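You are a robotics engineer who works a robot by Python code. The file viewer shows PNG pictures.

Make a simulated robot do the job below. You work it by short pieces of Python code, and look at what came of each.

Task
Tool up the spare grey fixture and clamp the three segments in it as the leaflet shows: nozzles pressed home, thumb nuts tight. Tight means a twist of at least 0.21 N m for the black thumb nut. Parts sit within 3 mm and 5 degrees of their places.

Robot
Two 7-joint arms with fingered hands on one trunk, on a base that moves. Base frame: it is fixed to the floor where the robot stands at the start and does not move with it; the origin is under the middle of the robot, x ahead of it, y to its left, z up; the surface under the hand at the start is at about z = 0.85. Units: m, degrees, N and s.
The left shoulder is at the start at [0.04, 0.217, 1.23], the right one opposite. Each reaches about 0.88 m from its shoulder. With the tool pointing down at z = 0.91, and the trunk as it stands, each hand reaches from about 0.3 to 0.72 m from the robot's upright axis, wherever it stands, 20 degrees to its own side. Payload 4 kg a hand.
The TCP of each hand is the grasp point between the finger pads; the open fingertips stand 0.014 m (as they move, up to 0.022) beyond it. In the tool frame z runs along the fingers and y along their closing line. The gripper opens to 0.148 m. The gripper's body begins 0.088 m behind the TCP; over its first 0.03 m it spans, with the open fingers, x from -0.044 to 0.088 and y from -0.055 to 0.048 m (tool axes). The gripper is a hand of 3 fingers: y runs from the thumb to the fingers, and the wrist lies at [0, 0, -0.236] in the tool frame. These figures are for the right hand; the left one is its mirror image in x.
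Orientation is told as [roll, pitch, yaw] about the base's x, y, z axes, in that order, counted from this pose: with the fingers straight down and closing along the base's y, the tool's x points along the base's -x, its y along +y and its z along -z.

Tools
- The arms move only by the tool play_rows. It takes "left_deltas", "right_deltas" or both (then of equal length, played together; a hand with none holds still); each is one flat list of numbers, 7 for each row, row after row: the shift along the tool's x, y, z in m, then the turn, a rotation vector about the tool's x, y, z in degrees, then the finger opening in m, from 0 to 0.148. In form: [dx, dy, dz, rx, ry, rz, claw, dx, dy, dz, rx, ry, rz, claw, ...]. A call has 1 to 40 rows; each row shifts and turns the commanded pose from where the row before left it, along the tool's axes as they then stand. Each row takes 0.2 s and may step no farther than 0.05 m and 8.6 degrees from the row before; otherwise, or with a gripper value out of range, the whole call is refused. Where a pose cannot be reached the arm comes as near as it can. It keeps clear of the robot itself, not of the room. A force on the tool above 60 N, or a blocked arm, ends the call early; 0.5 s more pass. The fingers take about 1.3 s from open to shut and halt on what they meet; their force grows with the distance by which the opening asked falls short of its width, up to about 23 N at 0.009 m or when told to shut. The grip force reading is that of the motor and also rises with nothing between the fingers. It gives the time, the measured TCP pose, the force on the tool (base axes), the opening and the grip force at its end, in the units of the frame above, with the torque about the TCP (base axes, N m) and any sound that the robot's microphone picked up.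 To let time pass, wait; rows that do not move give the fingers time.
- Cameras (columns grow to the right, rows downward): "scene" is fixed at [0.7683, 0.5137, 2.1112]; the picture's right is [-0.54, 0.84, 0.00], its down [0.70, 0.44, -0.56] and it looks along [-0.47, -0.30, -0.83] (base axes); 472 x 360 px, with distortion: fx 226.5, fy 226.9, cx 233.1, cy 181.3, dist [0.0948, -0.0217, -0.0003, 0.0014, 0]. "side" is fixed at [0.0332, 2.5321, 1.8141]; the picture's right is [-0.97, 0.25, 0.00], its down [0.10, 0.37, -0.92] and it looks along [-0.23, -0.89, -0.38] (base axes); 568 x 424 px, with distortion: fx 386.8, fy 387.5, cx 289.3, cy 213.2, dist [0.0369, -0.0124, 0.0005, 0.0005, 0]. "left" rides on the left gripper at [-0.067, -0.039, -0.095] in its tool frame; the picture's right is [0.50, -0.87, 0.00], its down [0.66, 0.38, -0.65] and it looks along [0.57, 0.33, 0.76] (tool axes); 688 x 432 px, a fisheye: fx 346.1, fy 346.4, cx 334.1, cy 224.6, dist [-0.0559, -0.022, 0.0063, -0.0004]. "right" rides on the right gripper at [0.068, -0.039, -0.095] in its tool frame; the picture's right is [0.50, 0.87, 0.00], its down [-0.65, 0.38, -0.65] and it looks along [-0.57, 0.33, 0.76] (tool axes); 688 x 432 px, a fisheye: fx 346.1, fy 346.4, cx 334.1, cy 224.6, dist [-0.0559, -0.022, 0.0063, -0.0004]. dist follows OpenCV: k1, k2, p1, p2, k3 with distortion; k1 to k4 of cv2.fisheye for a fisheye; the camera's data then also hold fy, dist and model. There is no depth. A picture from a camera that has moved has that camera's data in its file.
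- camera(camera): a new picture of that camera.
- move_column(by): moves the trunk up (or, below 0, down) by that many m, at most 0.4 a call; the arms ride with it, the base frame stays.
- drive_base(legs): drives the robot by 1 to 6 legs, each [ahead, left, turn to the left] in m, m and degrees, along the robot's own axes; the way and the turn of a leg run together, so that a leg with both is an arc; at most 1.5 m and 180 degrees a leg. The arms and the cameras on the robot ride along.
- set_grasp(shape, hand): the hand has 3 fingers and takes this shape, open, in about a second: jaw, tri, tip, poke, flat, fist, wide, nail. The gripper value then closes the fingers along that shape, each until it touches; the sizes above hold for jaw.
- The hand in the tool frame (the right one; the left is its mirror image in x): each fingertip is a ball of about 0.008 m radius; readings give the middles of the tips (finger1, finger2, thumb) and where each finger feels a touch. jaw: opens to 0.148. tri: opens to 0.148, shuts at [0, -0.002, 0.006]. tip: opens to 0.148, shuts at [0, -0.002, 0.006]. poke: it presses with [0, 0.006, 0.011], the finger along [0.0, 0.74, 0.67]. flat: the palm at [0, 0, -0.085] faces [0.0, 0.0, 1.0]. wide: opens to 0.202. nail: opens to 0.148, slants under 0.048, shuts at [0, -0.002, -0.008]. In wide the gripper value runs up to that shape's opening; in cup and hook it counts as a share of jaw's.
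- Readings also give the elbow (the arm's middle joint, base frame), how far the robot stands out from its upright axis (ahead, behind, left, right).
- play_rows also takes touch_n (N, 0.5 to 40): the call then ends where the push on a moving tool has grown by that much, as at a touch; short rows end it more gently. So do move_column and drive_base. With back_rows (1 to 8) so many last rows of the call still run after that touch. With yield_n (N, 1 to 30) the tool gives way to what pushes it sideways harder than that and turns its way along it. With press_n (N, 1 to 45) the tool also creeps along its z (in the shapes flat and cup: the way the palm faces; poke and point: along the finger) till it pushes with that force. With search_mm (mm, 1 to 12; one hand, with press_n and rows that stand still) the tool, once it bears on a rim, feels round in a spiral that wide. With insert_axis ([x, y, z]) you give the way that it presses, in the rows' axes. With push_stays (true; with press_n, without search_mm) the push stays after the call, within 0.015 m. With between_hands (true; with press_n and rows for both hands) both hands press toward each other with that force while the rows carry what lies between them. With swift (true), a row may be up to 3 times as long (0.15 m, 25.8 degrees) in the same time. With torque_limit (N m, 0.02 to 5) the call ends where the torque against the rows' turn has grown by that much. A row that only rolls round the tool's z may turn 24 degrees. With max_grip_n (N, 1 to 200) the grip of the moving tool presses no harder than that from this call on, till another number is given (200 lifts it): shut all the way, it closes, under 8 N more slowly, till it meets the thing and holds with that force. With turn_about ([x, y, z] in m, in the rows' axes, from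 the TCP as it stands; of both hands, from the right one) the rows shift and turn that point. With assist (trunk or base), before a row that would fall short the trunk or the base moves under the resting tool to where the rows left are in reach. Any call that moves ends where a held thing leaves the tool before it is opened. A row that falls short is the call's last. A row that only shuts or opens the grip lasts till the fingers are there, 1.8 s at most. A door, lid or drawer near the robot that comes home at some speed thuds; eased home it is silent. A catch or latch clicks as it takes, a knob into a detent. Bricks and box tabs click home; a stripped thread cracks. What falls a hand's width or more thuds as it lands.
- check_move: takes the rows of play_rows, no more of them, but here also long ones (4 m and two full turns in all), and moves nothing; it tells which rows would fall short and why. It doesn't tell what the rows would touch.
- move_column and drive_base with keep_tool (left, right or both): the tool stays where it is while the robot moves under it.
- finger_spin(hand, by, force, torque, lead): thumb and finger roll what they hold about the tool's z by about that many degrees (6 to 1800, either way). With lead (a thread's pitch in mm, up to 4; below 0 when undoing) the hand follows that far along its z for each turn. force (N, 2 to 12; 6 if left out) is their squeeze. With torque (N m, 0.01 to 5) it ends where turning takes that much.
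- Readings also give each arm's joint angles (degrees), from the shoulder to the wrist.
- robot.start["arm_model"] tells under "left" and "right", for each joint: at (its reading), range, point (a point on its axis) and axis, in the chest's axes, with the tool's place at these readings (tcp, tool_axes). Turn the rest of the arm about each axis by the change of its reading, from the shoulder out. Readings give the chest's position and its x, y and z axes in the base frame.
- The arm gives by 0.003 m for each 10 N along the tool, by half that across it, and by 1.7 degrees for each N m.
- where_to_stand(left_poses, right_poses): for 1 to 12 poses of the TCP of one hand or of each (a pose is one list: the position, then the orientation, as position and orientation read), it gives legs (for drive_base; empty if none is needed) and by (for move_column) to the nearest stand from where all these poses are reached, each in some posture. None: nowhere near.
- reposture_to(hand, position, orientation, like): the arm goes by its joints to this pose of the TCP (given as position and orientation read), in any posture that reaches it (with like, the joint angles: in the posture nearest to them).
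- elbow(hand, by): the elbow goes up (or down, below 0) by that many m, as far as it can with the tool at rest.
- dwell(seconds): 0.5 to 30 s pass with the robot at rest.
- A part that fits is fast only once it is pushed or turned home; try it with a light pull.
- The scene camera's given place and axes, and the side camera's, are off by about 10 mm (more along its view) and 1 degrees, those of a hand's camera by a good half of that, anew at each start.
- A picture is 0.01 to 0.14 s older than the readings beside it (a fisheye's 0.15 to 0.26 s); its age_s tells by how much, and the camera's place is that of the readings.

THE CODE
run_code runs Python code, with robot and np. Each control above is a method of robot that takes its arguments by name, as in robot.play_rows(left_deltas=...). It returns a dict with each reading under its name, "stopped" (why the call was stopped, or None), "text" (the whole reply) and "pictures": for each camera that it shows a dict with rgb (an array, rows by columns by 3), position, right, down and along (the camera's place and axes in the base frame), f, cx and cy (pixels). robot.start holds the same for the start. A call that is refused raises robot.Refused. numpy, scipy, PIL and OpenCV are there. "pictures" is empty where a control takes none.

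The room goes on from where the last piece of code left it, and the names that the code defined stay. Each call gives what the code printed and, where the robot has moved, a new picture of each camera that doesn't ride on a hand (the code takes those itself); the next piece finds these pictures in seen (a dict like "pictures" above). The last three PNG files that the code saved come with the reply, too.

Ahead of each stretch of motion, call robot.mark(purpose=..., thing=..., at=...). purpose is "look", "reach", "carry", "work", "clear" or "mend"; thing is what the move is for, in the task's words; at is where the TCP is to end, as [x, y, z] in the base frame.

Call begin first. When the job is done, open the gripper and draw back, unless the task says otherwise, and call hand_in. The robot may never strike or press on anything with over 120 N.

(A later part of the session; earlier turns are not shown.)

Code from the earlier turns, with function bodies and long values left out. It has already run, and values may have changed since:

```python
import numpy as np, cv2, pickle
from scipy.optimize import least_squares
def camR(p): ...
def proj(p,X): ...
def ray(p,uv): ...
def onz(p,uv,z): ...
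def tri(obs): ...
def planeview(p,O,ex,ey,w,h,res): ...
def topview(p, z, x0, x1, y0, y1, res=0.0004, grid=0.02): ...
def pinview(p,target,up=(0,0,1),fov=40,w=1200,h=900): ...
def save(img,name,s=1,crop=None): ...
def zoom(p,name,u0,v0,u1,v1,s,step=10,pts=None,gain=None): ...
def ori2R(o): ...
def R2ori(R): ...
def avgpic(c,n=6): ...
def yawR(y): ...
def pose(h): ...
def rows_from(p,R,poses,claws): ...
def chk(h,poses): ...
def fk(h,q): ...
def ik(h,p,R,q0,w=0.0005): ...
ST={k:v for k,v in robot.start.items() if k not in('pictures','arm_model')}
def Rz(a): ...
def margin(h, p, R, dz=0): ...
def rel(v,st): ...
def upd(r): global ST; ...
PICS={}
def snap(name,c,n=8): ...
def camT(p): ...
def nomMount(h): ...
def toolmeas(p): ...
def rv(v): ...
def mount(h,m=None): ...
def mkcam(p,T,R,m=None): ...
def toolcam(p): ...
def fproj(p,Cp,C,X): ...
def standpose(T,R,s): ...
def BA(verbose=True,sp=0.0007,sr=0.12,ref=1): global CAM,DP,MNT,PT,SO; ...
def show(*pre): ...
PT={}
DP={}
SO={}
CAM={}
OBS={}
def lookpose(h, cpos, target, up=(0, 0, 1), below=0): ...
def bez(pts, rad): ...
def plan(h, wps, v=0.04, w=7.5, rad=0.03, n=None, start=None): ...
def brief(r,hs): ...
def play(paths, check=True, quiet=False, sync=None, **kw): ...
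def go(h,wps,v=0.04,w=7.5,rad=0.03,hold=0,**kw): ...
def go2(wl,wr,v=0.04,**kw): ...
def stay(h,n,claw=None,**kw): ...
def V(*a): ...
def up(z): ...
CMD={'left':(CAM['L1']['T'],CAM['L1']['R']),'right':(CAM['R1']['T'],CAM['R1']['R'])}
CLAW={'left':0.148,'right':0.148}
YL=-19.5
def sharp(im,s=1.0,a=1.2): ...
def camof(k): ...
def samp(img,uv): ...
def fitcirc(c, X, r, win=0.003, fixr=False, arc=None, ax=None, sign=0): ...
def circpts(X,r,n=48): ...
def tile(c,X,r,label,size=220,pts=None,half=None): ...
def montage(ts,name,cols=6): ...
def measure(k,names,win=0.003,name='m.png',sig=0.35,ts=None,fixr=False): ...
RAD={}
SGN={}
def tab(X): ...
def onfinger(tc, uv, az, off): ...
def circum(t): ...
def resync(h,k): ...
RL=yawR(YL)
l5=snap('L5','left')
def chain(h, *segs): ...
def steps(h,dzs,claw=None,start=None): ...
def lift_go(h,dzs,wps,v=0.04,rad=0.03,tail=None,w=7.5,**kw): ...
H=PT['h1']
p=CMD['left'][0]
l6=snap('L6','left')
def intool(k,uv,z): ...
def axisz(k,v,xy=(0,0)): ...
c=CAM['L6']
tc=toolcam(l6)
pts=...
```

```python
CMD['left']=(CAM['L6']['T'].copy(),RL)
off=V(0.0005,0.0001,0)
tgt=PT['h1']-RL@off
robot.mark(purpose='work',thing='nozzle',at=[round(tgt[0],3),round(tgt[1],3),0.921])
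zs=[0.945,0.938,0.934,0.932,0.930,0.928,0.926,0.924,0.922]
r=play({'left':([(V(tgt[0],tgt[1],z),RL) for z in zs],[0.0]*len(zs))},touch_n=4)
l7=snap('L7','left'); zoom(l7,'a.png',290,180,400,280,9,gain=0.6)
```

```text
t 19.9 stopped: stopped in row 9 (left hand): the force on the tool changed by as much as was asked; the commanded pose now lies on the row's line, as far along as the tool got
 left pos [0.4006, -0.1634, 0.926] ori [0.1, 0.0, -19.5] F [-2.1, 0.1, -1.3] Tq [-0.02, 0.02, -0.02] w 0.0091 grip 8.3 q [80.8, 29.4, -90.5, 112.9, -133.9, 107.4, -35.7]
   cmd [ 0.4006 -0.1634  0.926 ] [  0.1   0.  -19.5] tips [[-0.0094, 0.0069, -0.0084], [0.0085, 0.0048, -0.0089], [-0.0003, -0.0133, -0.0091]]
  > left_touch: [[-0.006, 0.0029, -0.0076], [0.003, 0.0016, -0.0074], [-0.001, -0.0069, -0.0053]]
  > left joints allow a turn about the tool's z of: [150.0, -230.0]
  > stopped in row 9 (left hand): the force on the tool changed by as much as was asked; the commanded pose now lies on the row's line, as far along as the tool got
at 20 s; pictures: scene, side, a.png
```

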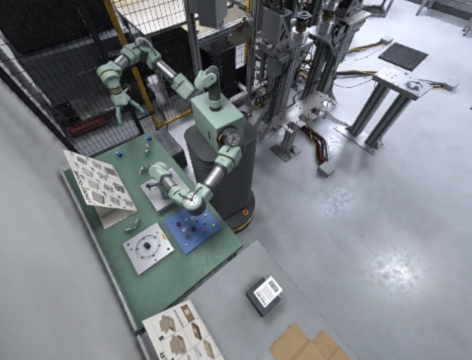

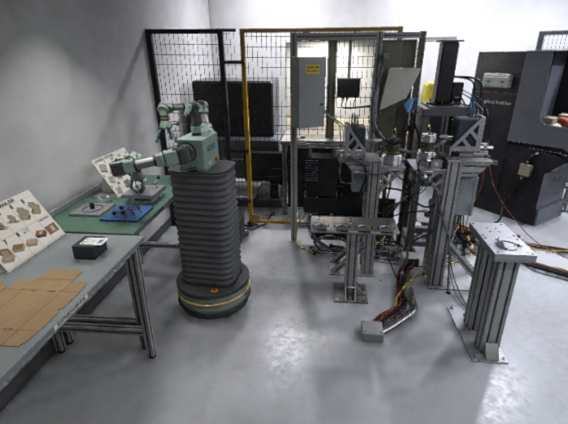

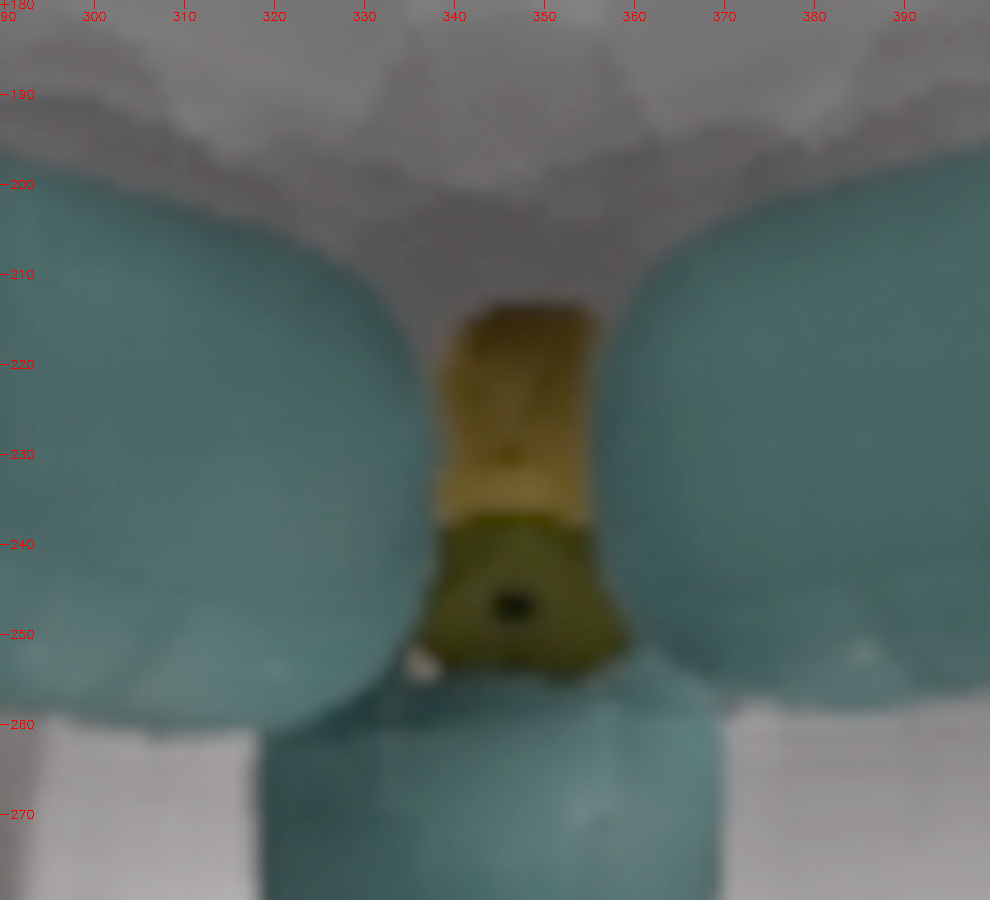

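```python
save(l7['rgb'],'b.png',2)
measure('L7','h3 N1 N2 N3 ps3 pd1',0.003,'a.png')
BA()
c=CAM['L7']; print('hole in tool',c['R'].T@(PT['h1']-c['T']), 'tool',c['T'],R2ori(c['R']))
```

```text
L7 pd1 out of view
cost 94.2 it 2
left mount mm [-9.   0.2 -1.7] deg [ 0.18 -0.05 -0.16] sd [0.6 0.5 0.7] [0.11 0.12 0.12]
right mount mm [ 3.5  7.2 -0.4] deg [0.38 1.01 0.11] sd [0.8 0.8 0.8] [0.11 0.13 0.12]
stand 0 [ 0.19  0.86 -0.03]
R3 rms 0.41 d [0.3 0.4 0. ] [ 0.05 -0.02  0.1 ] []
L4 rms 0.25 d [-0.4  0.2  0.7] [ 0.05 -0.11  0.1 ] []
L6 rms 0.3 d [ 0.8 -0.8  0.4] [-0.06 -0.01 -0.07] []
L7 rms 0.13 d [ 0.5  0.4 -0.2] [-0.03 -0.01 -0.08] []
toolleft [ 0.8  1.2 -0.4 -0.6 -0.4  0.8  0.7 -1.  -0.8 -0.3  0.4  1.   0.3  0.1
 -0.2 -1.4 -1.2  0.7]
toolright [-0.3  1.  -0.6 -0.1 -0.4  0.1]
hole in tool [ 0.00077607 -0.00107409  0.00466155] tool [ 0.40125276 -0.16272174  0.92519502] [  0.06044898  -0.07204699 -19.56402021]
at 20 s; pictures: b.png, a.png
```

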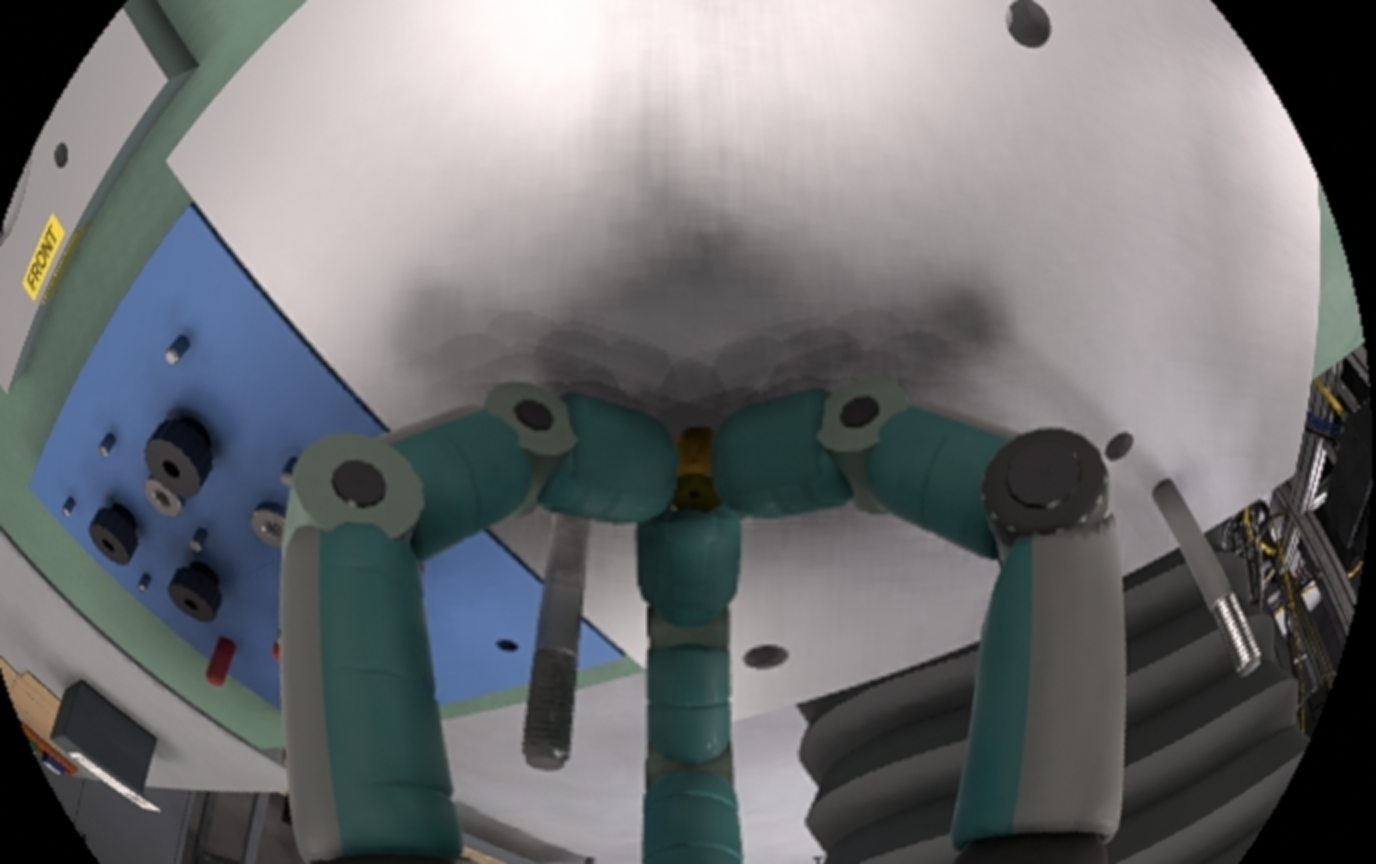

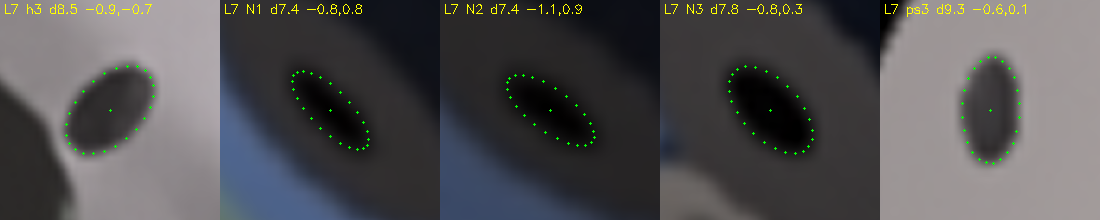

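```python
CMD['left']=(CAM['L7']['T'].copy(),RL)
tgt=PT['h1']-RL@V(0.0004,0,0); tgt[2]=0.9245
r=play({'left':([(tgt,RL)]*7,[0.0]*7)},press_n=12,max_grip_n=12)
l8=snap('L8','left'); zoom(l8,'a.png',290,180,400,280,9,gain=0.6)
```

```text
t 21.8 stopped: None
 left pos [0.4011, -0.1633, 0.9191] ori [0.0, -0.3, -19.4] F [-3.4, 2.0, 8.3] Tq [-0.02, 0.0, -0.02] w 0.0103 grip 12.0 q [80.1, 29.2, -90.8, 112.5, -134.5, 106.8, -35.4]
   cmd [ 0.4011 -0.1633  0.9191] [ -0.   -0.3 -19.4] tips [[-0.0094, 0.0069, -0.0084], [0.0081, 0.0059, -0.0098], [0.0007, -0.0122, -0.0096]]
  > left_mean force: [-2.68, 1.46, 9.99]
  > left_touch: [[-0.0061, 0.003, -0.0062], [0.0041, 0.003, -0.0054], [-0.0011, -0.0069, -0.0058]]
  > right_mean force: [-0.01, -0.25, -0.16]
  > left joints allow a turn about the tool's z of: [150.0, -230.0]
  > heard: snap
at 22 s; pictures: scene, side, a.png
```

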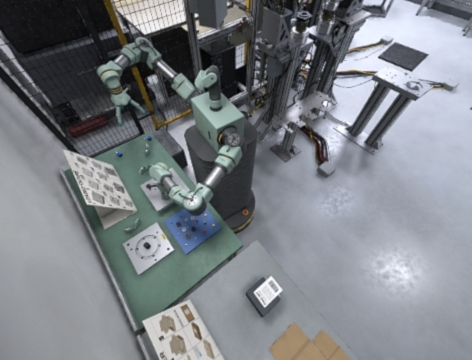

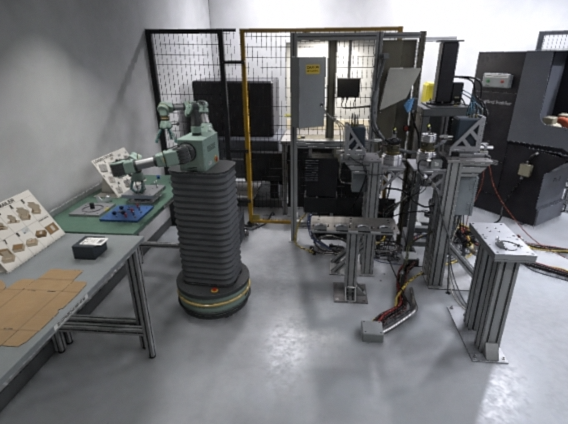

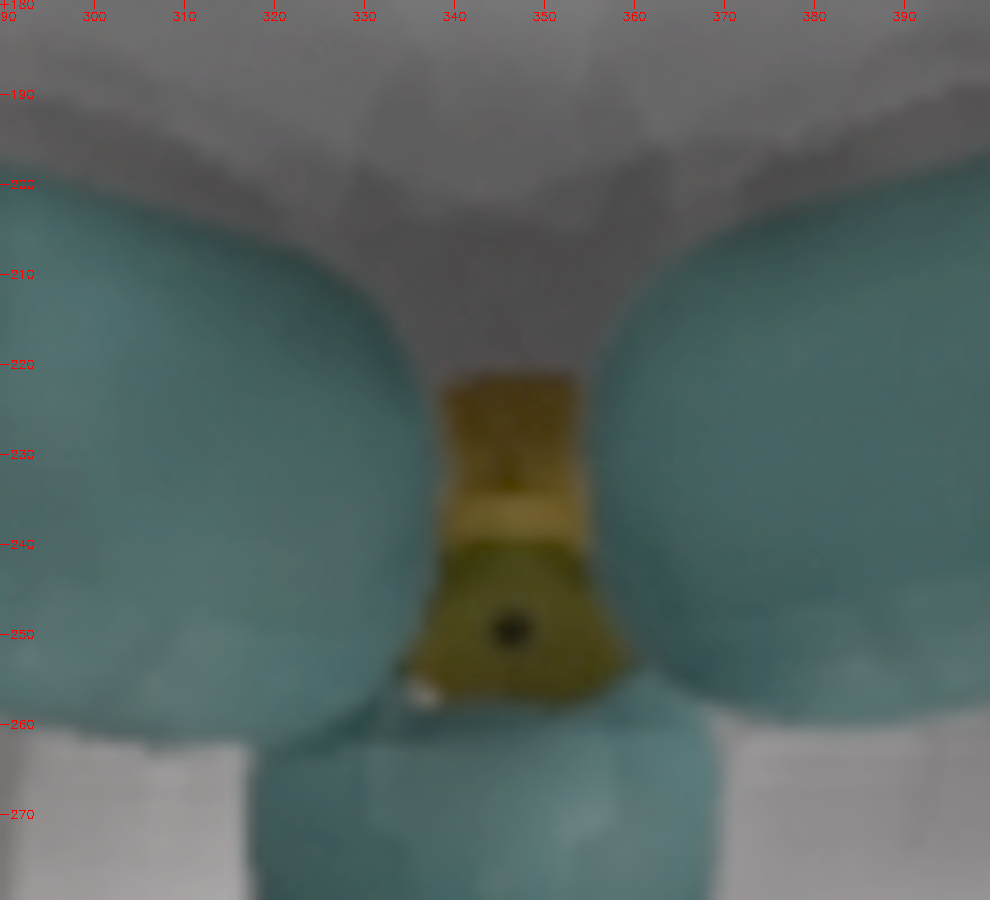

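```python
a,b=steps('left',[0.0015,0.0015,0,0]); r=play({'left':(a,b)},check=False)
```

```text
t 22.7 stopped: None
 left pos [0.4011, -0.1631, 0.9195] ori [0.1, -0.1, -19.5] F [-2.9, 0.1, 0.9] Tq [0.0, 0.02, -0.01] w 0.0093 grip 12.3 q [80.2, 29.3, -90.8, 112.6, -134.4, 106.9, -35.5]
   cmd [ 0.4011 -0.1633  0.9221] [ -0.   -0.3 -19.4] tips [[-0.0094, 0.0069, -0.0084], [0.0077, 0.0055, -0.0084], [-0.0006, -0.0124, -0.0086]]
  > left_mean force: [-3.44, -0.19, 1.44]
  > left_touch: [[-0.0052, 0.003, -0.0069], [0.0026, 0.0027, -0.0064], [-0.001, -0.007, -0.0063]]
  > right_mean force: [0.17, -0.16, 0.02]
  > left joints allow a turn about the tool's z of: [150.0, -230.0]
at 23 s; pictures: scene, side
```

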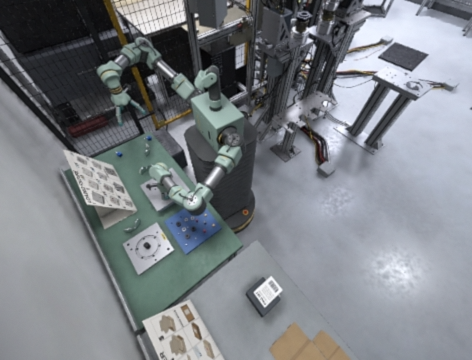

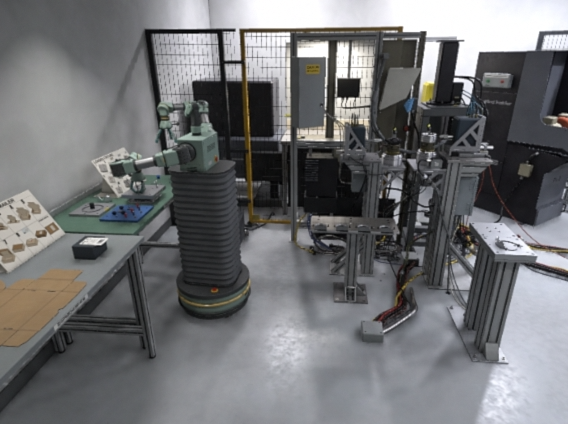

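```python
CMD['left']=(V(0.4011,-0.1632,0.9192),RL)
a,b=steps('left',[0.001,0.001,0,0]); r=play({'left':(a,b)},check=False)
l9=snap('L9','left'); zoom(l9,'a.png',290,180,400,280,9,gain=0.6)
```

```text
t 23.6 stopped: None
 left pos [0.4007, -0.1642, 0.9193] ori [0.1, -0.1, -19.4] F [-2.0, 0.7, -0.9] Tq [0.01, 0.0, 0.0] w 0.0091 grip 12.2 q [80.3, 29.2, -90.8, 112.7, -134.4, 107.0, -35.3]
   cmd [ 0.4011 -0.1632  0.9212] [  0.    0.  -19.5] tips [[-0.0094, 0.0069, -0.0084], [0.0077, 0.0055, -0.0084], [-0.0006, -0.0124, -0.0086]]
  > left_mean force: [-1.98, 0.43, -1.28]
  > left_touch: [[-0.0059, 0.0027, -0.0066], [0.003, 0.0031, -0.0065], [-0.0006, -0.0069, -0.0063]]
  > right_mean force: [-0.03, -0.64, 0.11]
  > left joints allow a turn about the tool's z of: [150.0, -230.0]
at 24 s; pictures: scene, side, a.png
```

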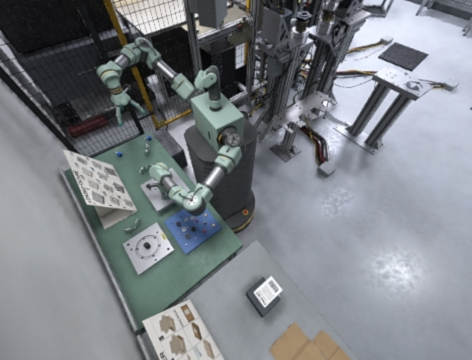

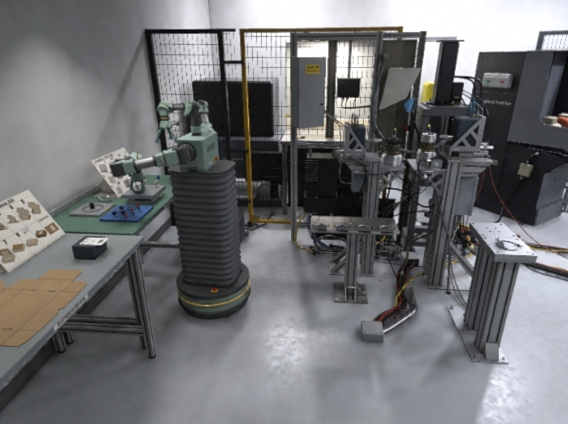

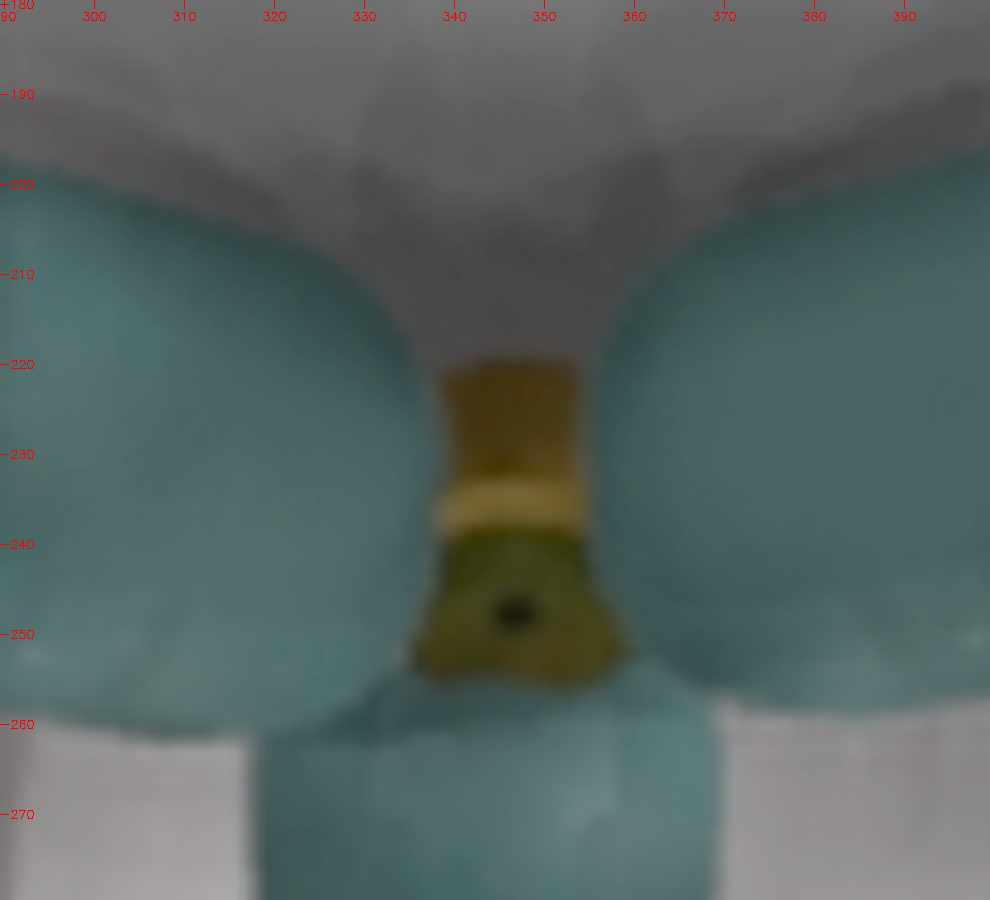

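```python
lib6=r'''
def fingersegs(st,h):
    tips=np.array(st[h+'_fingertips']); out=[]
    for t in tips:
        rt=np.hypot(*t[:2]); e=np.r_[t[:2]/rt,0]
        nail=t[2]<-0.002
        dj=e*(rt+0.02 if nail else max(rt+0.008*(0.082-rt)/0.034,0)-0.003)+[0,0,-0.018]
        mj=e*min(0.064,0.052+0.2*rt)+[0,0,-0.048]; bj=e*0.035+[0,0,-0.105]
        out+=[(t,dj,0.012),(dj,mj,0.013),(mj,bj,0.015)]
    return out
def hidden(c,X,r=0,extra=()):
    o=c['R'].T@(c['position']-c['T']); x=c['R'].T@(np.array(X)-c['T']); L=np.linalg.norm(x-o); d=(x-o)/L
    segs=fingersegs(c['st'],c['cam'])+[(c['R'].T@(np.array(a)-c['T']),c['R'].T@(np.array(b)-c['T']),rr) for a,b,rr in extra]
    for a,b,rr in segs:
        P=a+np.linspace(0,1,12)[:,None]*(b-a)-o; s=P@d; dist=np.linalg.norm(P-s[:,None]*d,axis=1)
        if np.any((dist<rr+r*s/L)&(s<L)): return True
    uv=proj(c,X); m=r/L*346+3
    return not(m<uv[0]<688-m and m<uv[1]<432-m and np.hypot(uv[0]-334,uv[1]-225)<348-m)
def pnp(k,obs,sp=0.0008,sr=0.12):
    p=PICS[k]; T0,R0_=toolmeas(p)
    if p['stand'] in SO: T0,R0_=standpose(T0,R0_,SO[p['stand']])
    ns=list(obs); t,M=mount(p['cam'])
    if not ns: CAM[k]=mkcam(p,T0,R0_); return {}
    o=np.array([obs[n] for n in ns]); X=np.array([PT[n] for n in ns])
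    def f(x):
        R=rv(x[3:])@R0_; return np.r_[((fproj(p,T0+x[:3]+R@t,R@M,X)-o[:,:2])/o[:,2:3]).ravel(),x[:3]/sp,x[3:]/np.radians(sr)]
    s=least_squares(f,np.zeros(6),loss='soft_l1',x_scale=1e-3); x=s.x
    CAM[k]=mkcam(p,T0+x[:3],rv(x[3:])@R0_); DP[k]=x
    return dict(zip(ns,(s.fun[:-6].reshape(-1,2)*o[:,2:3])))
def locate(k,names=None,win=0.003,keep=False,mont=None):
    CAM.pop(k,None); c=camof(k); obs={}; ts=[]
    for n in (names.split() if names else LIVE):
        if hidden(c,PT[n],RAD[n],OCC): continue
        v=c['position']-PT[n]; el=v[2]/np.linalg.norm(v)
        if el<0.4 or RAD[n]*346/np.linalg.norm(v)<3: continue
        X,r,s=fitcirc(c,PT[n],RAD[n],win,sign=SGN.get(n,0))
        if abs(r/RAD[n]-1)>0.17 or s<2.5: continue
        obs[n]=tuple(proj(c,X))+(0.35 if n[0] not in 'rD' else 0.6,); ts.append(tile(c,X,r,'%s d%.1f'%(n,r*2000),130))
    e=pnp(k,obs); bad=[n for n in e if np.abs(e[n]).max()>1.3]
    for n in bad: obs.pop(n)
    e=pnp(k,obs); c=CAM[k]
    if keep: OBS[k]=obs
    c['obs']=obs
    print(k,'tool',c['T'].round(4),R2ori(c['R']).round(2),'d',(DP[k][:3]*1000).round(1) if k in DP else None,'used',' '.join(obs),'rms %.2f'%(np.sqrt(np.mean([v**2 for v in e.values()])) if e else -1),'bad',bad)
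    if mont and ts: montage(ts,mont,8)
    return c
def look(h,names=None,n=6,keep=False,mont=None,sync=True):
    global NP
    NP+=1; k=h[0].upper()+str(NP); snap(k,h,n); c=locate(k,names,keep=keep,mont=mont); c['key']=k
    if sync: resync(h,k)
    return c
def totool(c,X): return c['R'].T@(np.array(X)-c['T'])
def b2(r,h):
    s='t%.1f %s %s F%s w%s g%s'%(r['time_s'],r[h+'_position'],r[h+'_orientation'],r.get(h+'_mean force',r[h+'_wrist_force']),r[h+'_gripper_width'],r[h+'_gripper_force'])
    if r['stopped']: s+=' STOP '+r['stopped'][:110]
    for l in r['text'].split('\n'):
        if l.startswith(('heard',h+'_touch')) or not (l.startswith(('time_s','left','right','trunk travel','robot x','stands out','chest ','stopped in'))): s+=' | '+l
    print(s)
def brief(r,hs):
    for h in hs: b2(r,h)
def dot(c,X,R=3):
    # dark orifice of a nozzle near X
    uv=proj(c,X); g=cv2.GaussianBlur(c['rgb'][...,0].astype(np.float32),(0,0),0.9); bg=cv2.GaussianBlur(c['rgb'][...,0].astype(np.float32),(0,0),2.5)
    u0,v0=int(round(uv[0])),int(round(uv[1])); d=(bg-g)/(bg+5); w=d[v0-R:v0+R+1,u0-R:u0+R+1]; j,i=np.unravel_index(w.argmax(),w.shape); u,v=u0-R+i,v0-R+j
    w=np.maximum(d[v-2:v+3,u-2:u+3]-0.3*d[v,u],0); yy,xx=np.mgrid[-2:3,-2:3]
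    return np.array([u+(w*xx).sum()/w.sum(),v+(w*yy).sum()/w.sum()])
def view(c,name='a.png',box=(250,130,440,300),s=4,pts=None,gain=0.7):
    zoom(c,name,*box,s,20,None if pts is None else proj(c,pts),gain)
'''
open('lib6.py','w').write(lib6); exec(lib6)
NP=9
LIVE='wA wB wC N1 N2 N3 rA rB rC h2 h3 d1 d2 pd1 pd2 ps1 ps2 ps3'.split()
OCC=[(PT[s]*[1,1,0]+up(0.92),PT[s],0.005) for s in('s1','s2','s3')]
def leave(h,claw,wps,rad=0.035,dzs=(0.006,0.012),v=0.04,w=7.5,**kw):
    p,R=CMD[h]; CLAW[h]=claw
    a,b=steps(h,dzs); c,d=plan(h,wps,v=v,w=w,rad=rad,start=a[-1])
    return play({h:([(p,R)]+a+c,[claw]+b+d)},**kw)
CMD['left']=(V(0.4011,-0.1632,0.9205),RL)
p=CMD['left'][0]; n_=PT['nzB']
robot.mark(purpose='clear',thing='nozzle',at=[0.401,-0.163,1.0])
r=stay('left',1,claw=0.024)
robot.mark(purpose='reach',thing='nozzle',at=[round(n_[0],3),round(n_[1],3),0.866])
r=lift_go('left',[0.008,0.02],[(V(p[0],p[1],1.005),RL,None),(V(0.39,-0.06,1.005),RL,None),(V(n_[0],n_[1],0.94),RL,None),(V(n_[0],n_[1],0.89),RL,None)],rad=[0.012,0.05,0.03])
c=look('left',keep=True,mont='b.png')
uv=dot(c,PT['nzB']); print(uv,onz(c,uv,PT['nzB'][2])-PT['nzB'],totool(c,PT['nzB']))
view(c,pts=[PT['nzB']],box=(150,100,450,300),s=3)
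```

```text
t24.8 [0.4008, -0.1647, 0.9199] [0.1, -0.2, -19.5] F[-0.46, 0.44, -0.61] w0.0238 g0.0
t28.4 [0.3816, 0.0773, 0.8912] [0.0, -0.2, -19.5] F[-0.7, -0.3, -1.0] w0.0234 g0.0
L10 tool [0.381  0.0781 0.8913] [ 1.00e-02 -1.80e-01 -1.95e+01] d [-0.8  1.3  0.2] used N2 rB rms 0.28 bad []
[342.4725263  203.84629975] [-4.15468792e-05  1.45897150e-03  0.00000000e+00] [ 3.44547051e-04 -2.92086862e-05  1.76125278e-02]
at 28 s; pictures: scene, side, b.png, a.png
```

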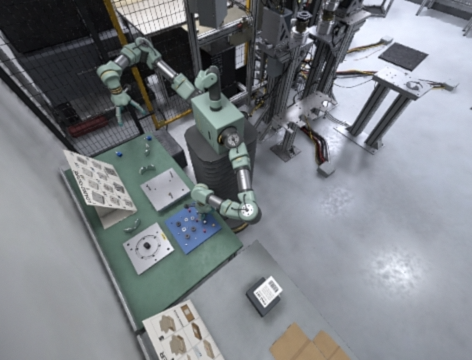

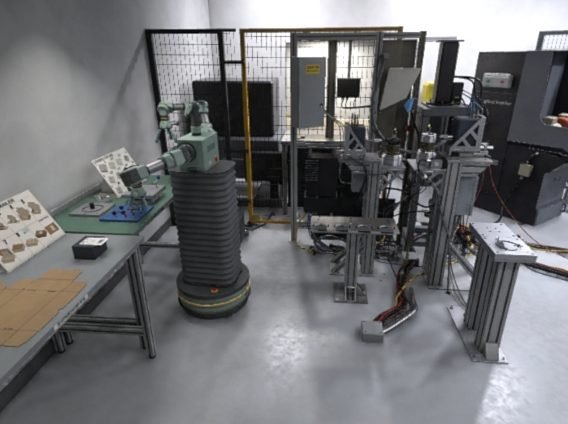

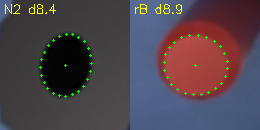

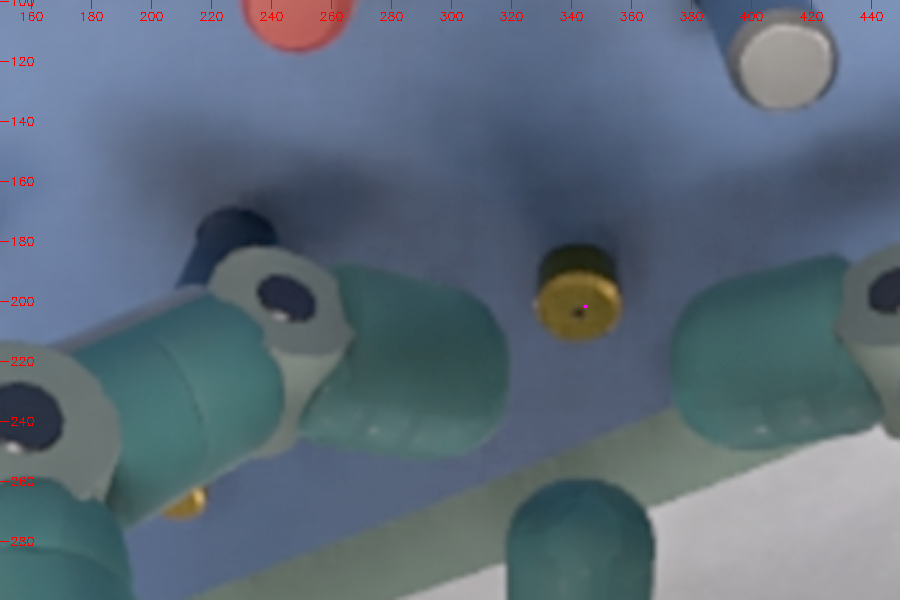

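```python
print(ST['left_fingertips'],circum(ST['left_fingertips']), [l for l in r['text'].split('\n') if 'touch' in l])
save(c['rgb'],'a.png',1.3)
OBS['L10']['nzB']=tuple(uv)+(0.3,)
OBS['L10']['DB']=(411,122.5,.6)
BA(verbose=False); c=CAM['L10']; print(totool(c,PT['nzB']),c['T']); show('nz','D')
```

```text
[[-0.0174, 0.0098, -0.0077], [0.0173, 0.0098, -0.0083], [0.0001, -0.0186, -0.0077]] (array([-5.00000000e-05,  8.99295775e-04]), np.float64(0.019499872710025592)) []
[0.00056346 0.00113946 0.01720529] [0.38129483 0.07754324 0.89107936]
DA [0.4225 0.1057 0.8919] [1.  1.2 1.2]
DB [0.3956 0.0315 0.8919] [0.7 0.7 1.2]
nzA [0.408  0.1525 0.8739] [1.  1.3 1.1]
nzB [0.3812 0.0788 0.8739] [0.8 0.8 1.1]
nzC [0.3539 0.0038 0.8739] [0.7 0.7 1.1]
at 28 s; pictures: a.png
```

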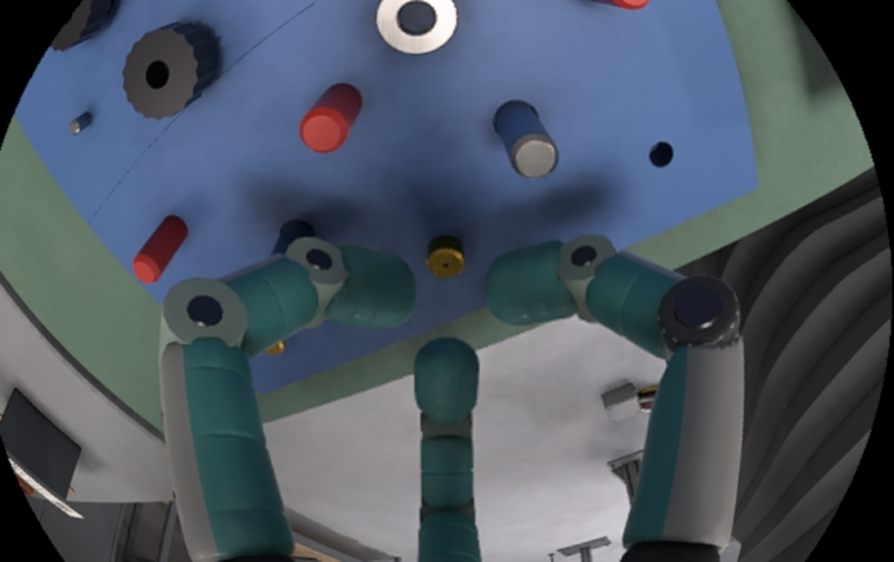

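```python
def nailpick(h,X,zs,R,grip=6,open_=None,gc=V(0,0,0)):
    t=np.array(X)-R@gc; z0=CMD[h][0][2]
    n=max(2,int(np.ceil((z0-zs-0.002)/0.009))+1); k=np.arange(n); wt=np.minimum(1,np.minimum(k+1.5,n-k)/2.5); zz=z0+(zs+0.0015-z0)*np.cumsum(wt)/wt.sum()
    play({h:([(V(t[0],t[1],z),R) for z in zz],[open_ or CLAW[h]]*n)})
    stay(h,3,press_n=3)
    r=stay(h,2,claw=0.0,press_n=3,max_grip_n=grip)
    CMD[h]=(V(t[0],t[1],r[h+'_position'][2]),R)
    return r
resync('left','L10')
r=nailpick('left',PT['nzB'],0.866,RL)
c=look('left',sync=False); view(c,box=(290,190,400,280),s=5)
```

```text
t29.5 [0.3813, 0.0788, 0.8667] [0.0, -0.1, -19.5] F[0.2, -0.8, 0.9] w0.0234 g0.0
t30.7 [0.3811, 0.0796, 0.864] [-0.1, -0.2, -19.4] F[-0.29, -0.25, 1.91] w0.0244 g0.0 | left_touch: [[-0.0159, 0.0072, -0.0007], [0.016, 0.0093, -0.001], [-0.0003, -0.0197, -0.0017]]
t31.7 [0.3812, 0.0797, 0.8643] [0.0, -0.1, -19.4] F[0.07, 0.34, 3.54] w0.0105 g5.6 | left_touch: [[-0.0095, 0.0053, -0.0045], [0.0068, 0.004, -0.0045], [-0.0015, -0.0103, -0.0036]]
L11 tool [0.3811 0.0786 0.8659] [ -0.    -0.22 -19.4 ] d [-0.1 -1.   1.2] used N2 rB rms 0.19 bad []
at 32 s; pictures: scene, side, a.png
```

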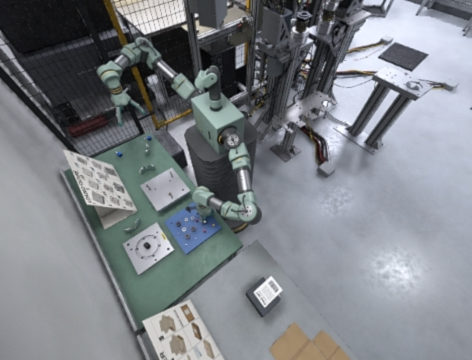

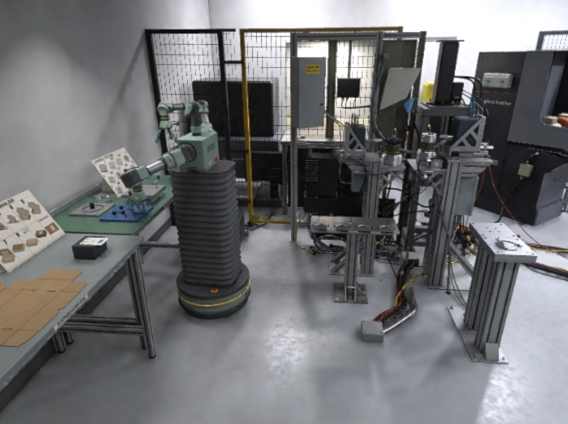

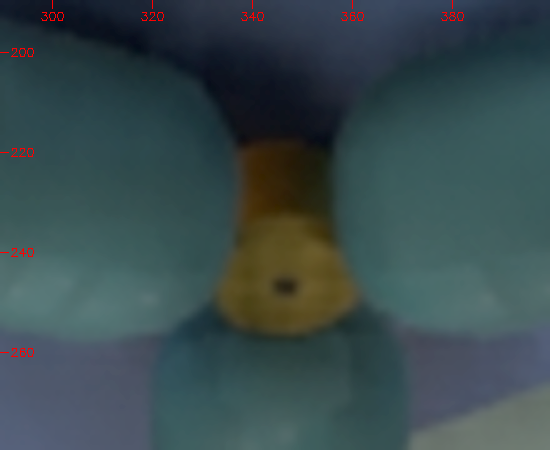

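```python
CMD['left']=(c['T'].copy(),RL); p=CMD['left'][0]; H=PT['h2']; R2=yawR(YL+11)
LIVE=[n for n in LIVE]
robot.mark(purpose='carry',thing='nozzle',at=[round(H[0],3),round(H[1],3),0.921])
r=lift_go('left',[0.005,0.008,0.008],[(V(p[0],p[1],0.94),RL,None),(V(0.39,-0.05,1.012),RL,None),(V(H[0],H[1],1.012),R2,None),(V(H[0],H[1],0.942),R2,None)],rad=[0.04,0.05,0.012],max_grip_n=8)
c=look('left',keep=True,mont='b.png'); print(totool(c,H))
save(c['rgb'],'c.png',1.3)
view(c,box=(300,170,400,270),s=7,pts=np.vstack([circpts(H,0.004,16),circpts(c['T']+c['R']@V(0,0,0.0105),0.0038,16)]))
```

```text
t36.3 [0.417, -0.2611, 0.9401] [-0.2, -0.3, -8.4] F[0.3, 0.1, -1.2] w0.0085 g7.8 | left_touch: [[-0.0059, 0.0028, -0.0063], [0.0033, 0.0017, -0.0089], [-0.0012, -0.006, -0.0095]]
L12 tool [ 0.4165 -0.2604  0.9403] [-0.19 -0.23 -8.47] d [-0.3 -0.1  0.5] used N3 h3 d1 d2 ps3 rms 0.23 bad []
[-0.00204665 -0.00143487  0.01957898]
at 36 s; pictures: scene, side, b.png, c.png, a.png
```

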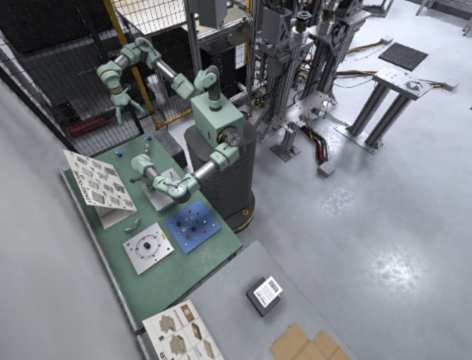

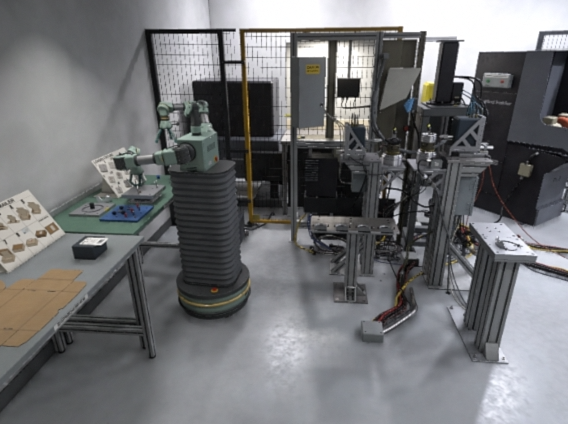

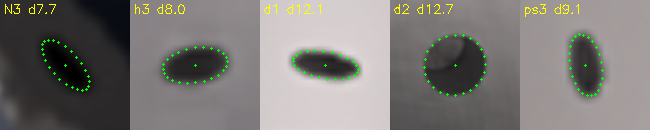

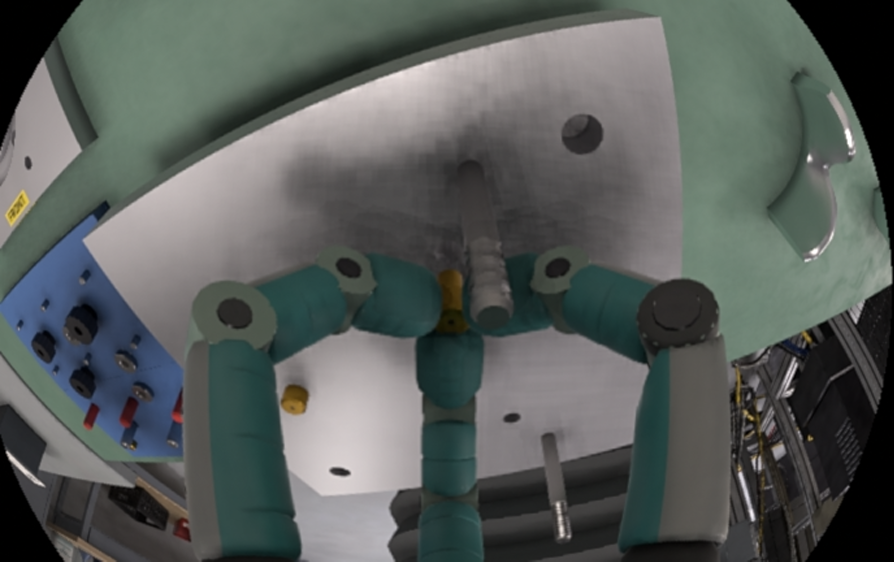

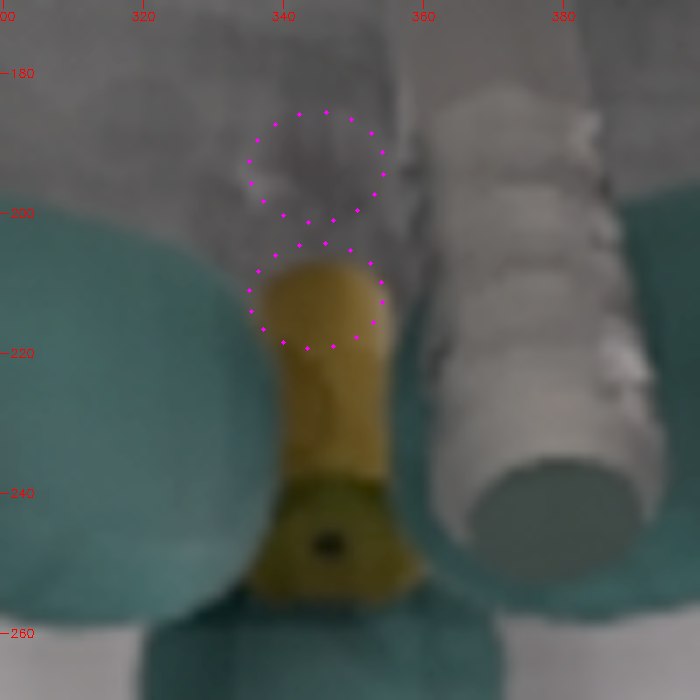

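```python
BA(verbose=False); c=CAM['L12']; resync('left','L12'); H=PT['h2']; print(totool(c,H))
def descend(h,xy,R,zs,**kw): return play({h:([(V(xy[0],xy[1],z),R) for z in zs],[CLAW[h]]*len(zs))},**kw)
tgt=H-R2@V(0.0006,0.0001,0)
robot.mark(purpose='work',thing='nozzle',at=[round(tgt[0],3),round(tgt[1],3),0.92])
r=descend('left',tgt,R2,[0.937,0.934,0.932,0.930,0.928,0.926,0.924],touch_n=4)
c=look('left'); print(totool(c,H)); view(c,box=(300,170,400,270),s=6)
```

```text
[-0.00207937 -0.00154647  0.01946796]
t38.2 [0.4194, -0.2622, 0.9264] [-0.1, -0.2, -8.4] F[-1.9, -0.9, 2.6] w0.0089 g7.9 | left_touch: [[-0.0053, 0.0041, -0.0096], [0.0037, 0.0029, -0.0078], [-0.0012, -0.0064, -0.0078]]
L13 tool [ 0.4201 -0.2618  0.9273] [-0.03 -0.14 -8.46] d [0.6 0.3 0.7] used wB N3 h3 d2 ps3 rms 0.42 bad []
[ 0.00162227 -0.00055133  0.00673503]
at 38 s; pictures: scene, side, a.png
```

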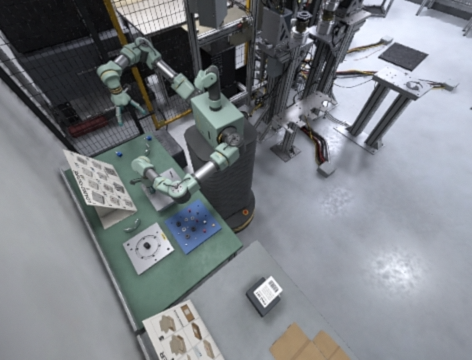

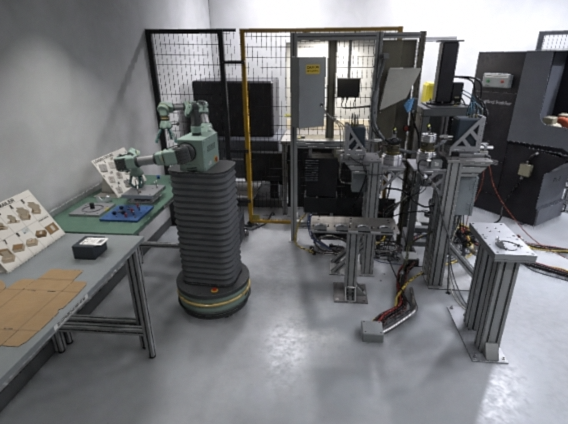

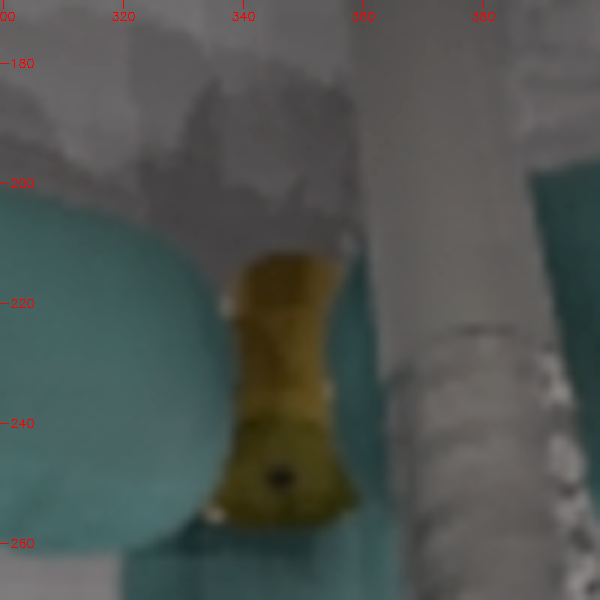

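```python
tgt=H-R2@V(0.0006,0.0,0); tgt[2]=0.9255
r=play({'left':([(tgt,R2)]*7,[0.0]*7)},press_n=12,max_grip_n=12)
```

```text
t39.8 [0.4183, -0.2637, 0.9206] [-0.2, -0.4, -8.6] F[-0.7, -0.14, 7.54] w0.0104 g12.3 | left_touch: [[-0.0057, 0.0045, -0.0095], [0.0041, 0.0034, -0.0101], [-0.0017, -0.0058, -0.0101]]
at 40 s; pictures: scene, side
```

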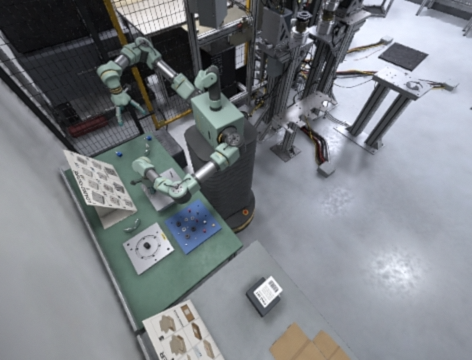

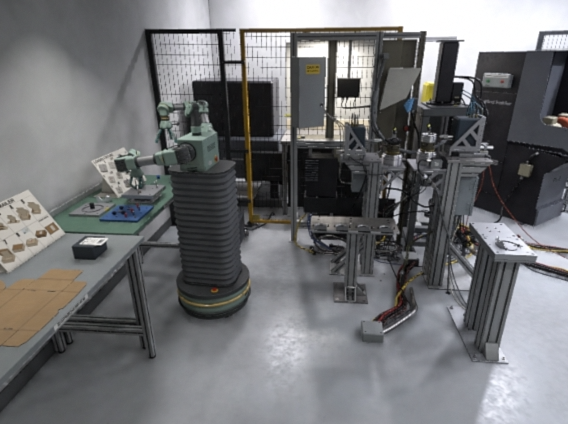

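```python
print(r['left_wrist_force'])
r=stay('left',5,press_n=16); print(r['left_wrist_force'])
c=look('left',sync=False); print(totool(c,H)); view(c,box=(300,190,400,280),s=6)
```

```text
[-1.6, -0.2, 10.4]
t41.0 [0.418, -0.263, 0.9169] [-0.3, -0.4, -8.6] F[-1.51, 0.48, 11.68] w0.0104 g12.0 | left_touch: [[-0.0061, 0.0043, -0.0086], [0.0048, 0.003, -0.0077], [0.0001, -0.0069, -0.0093]] | heard: snap
[-1.7, 1.1, 14.2]
L14 tool [ 0.4188 -0.2622  0.9177] [-0.11 -0.44 -8.51] d [0.3 1.1 0.6] used N3 d2 rms 0.09 bad []
[ 3.02428709e-04  3.22891620e-05 -2.89761508e-03]
at 41 s; pictures: scene, side, a.png
```

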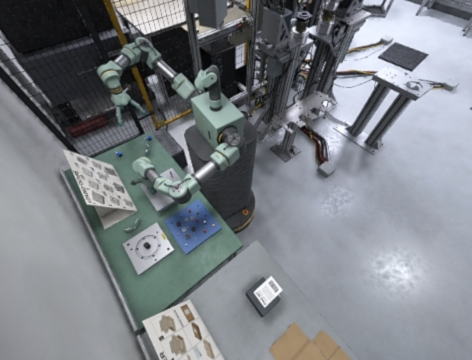

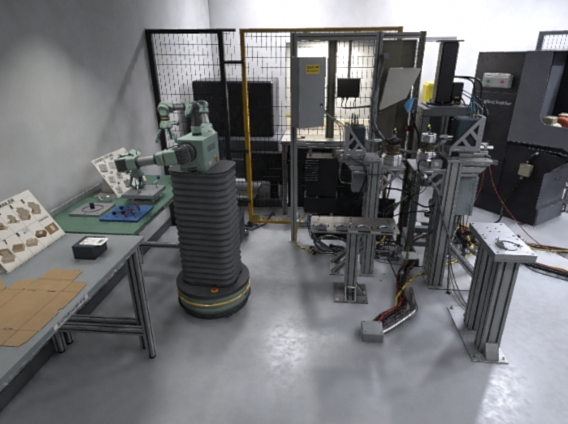

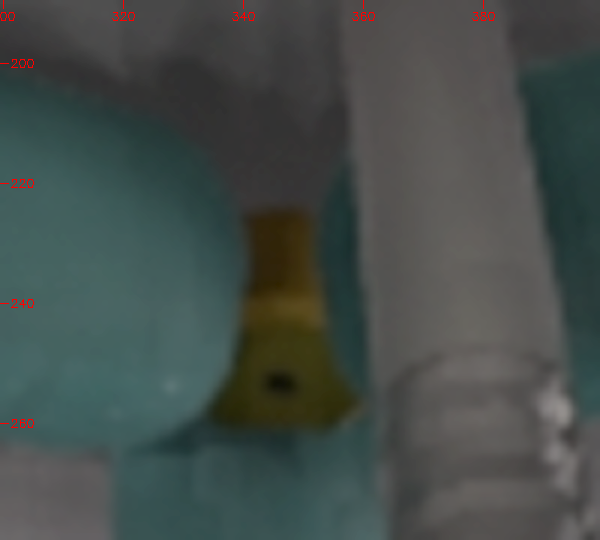

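```python
CMD['left']=(c['T']-up(0.0043),R2)
a,b=steps('left',[0.003,0.003,0.002,0.001,0,0]); r=play({'left':(a,b)},check=False)
c=look('left',sync=False); print(totool(c,H), dot(c,H+up(0.0085),5), proj(c,H+up(0.0085)))
```

```text
t42.3 [0.4175, -0.2625, 0.9186] [0.1, -0.2, -8.5] F[-1.78, -1.36, 0.46] w0.0093 g12.0 | left_touch: [[-0.0059, 0.0026, -0.0074], [0.0044, 0.0033, -0.0092], [-0.0004, -0.0069, -0.0088]]
L15 tool [ 0.4191 -0.2619  0.9195] [ 0.1  -0.12 -8.53] d [1.1 1.4 0.9] used wB N3 h3 d2 rms 0.35 bad []
[ 0.00057124 -0.00035165 -0.00110458] [346.73773433 250.49527565] [347.74847558 248.0922692 ]
at 42 s; pictures: scene, side
```

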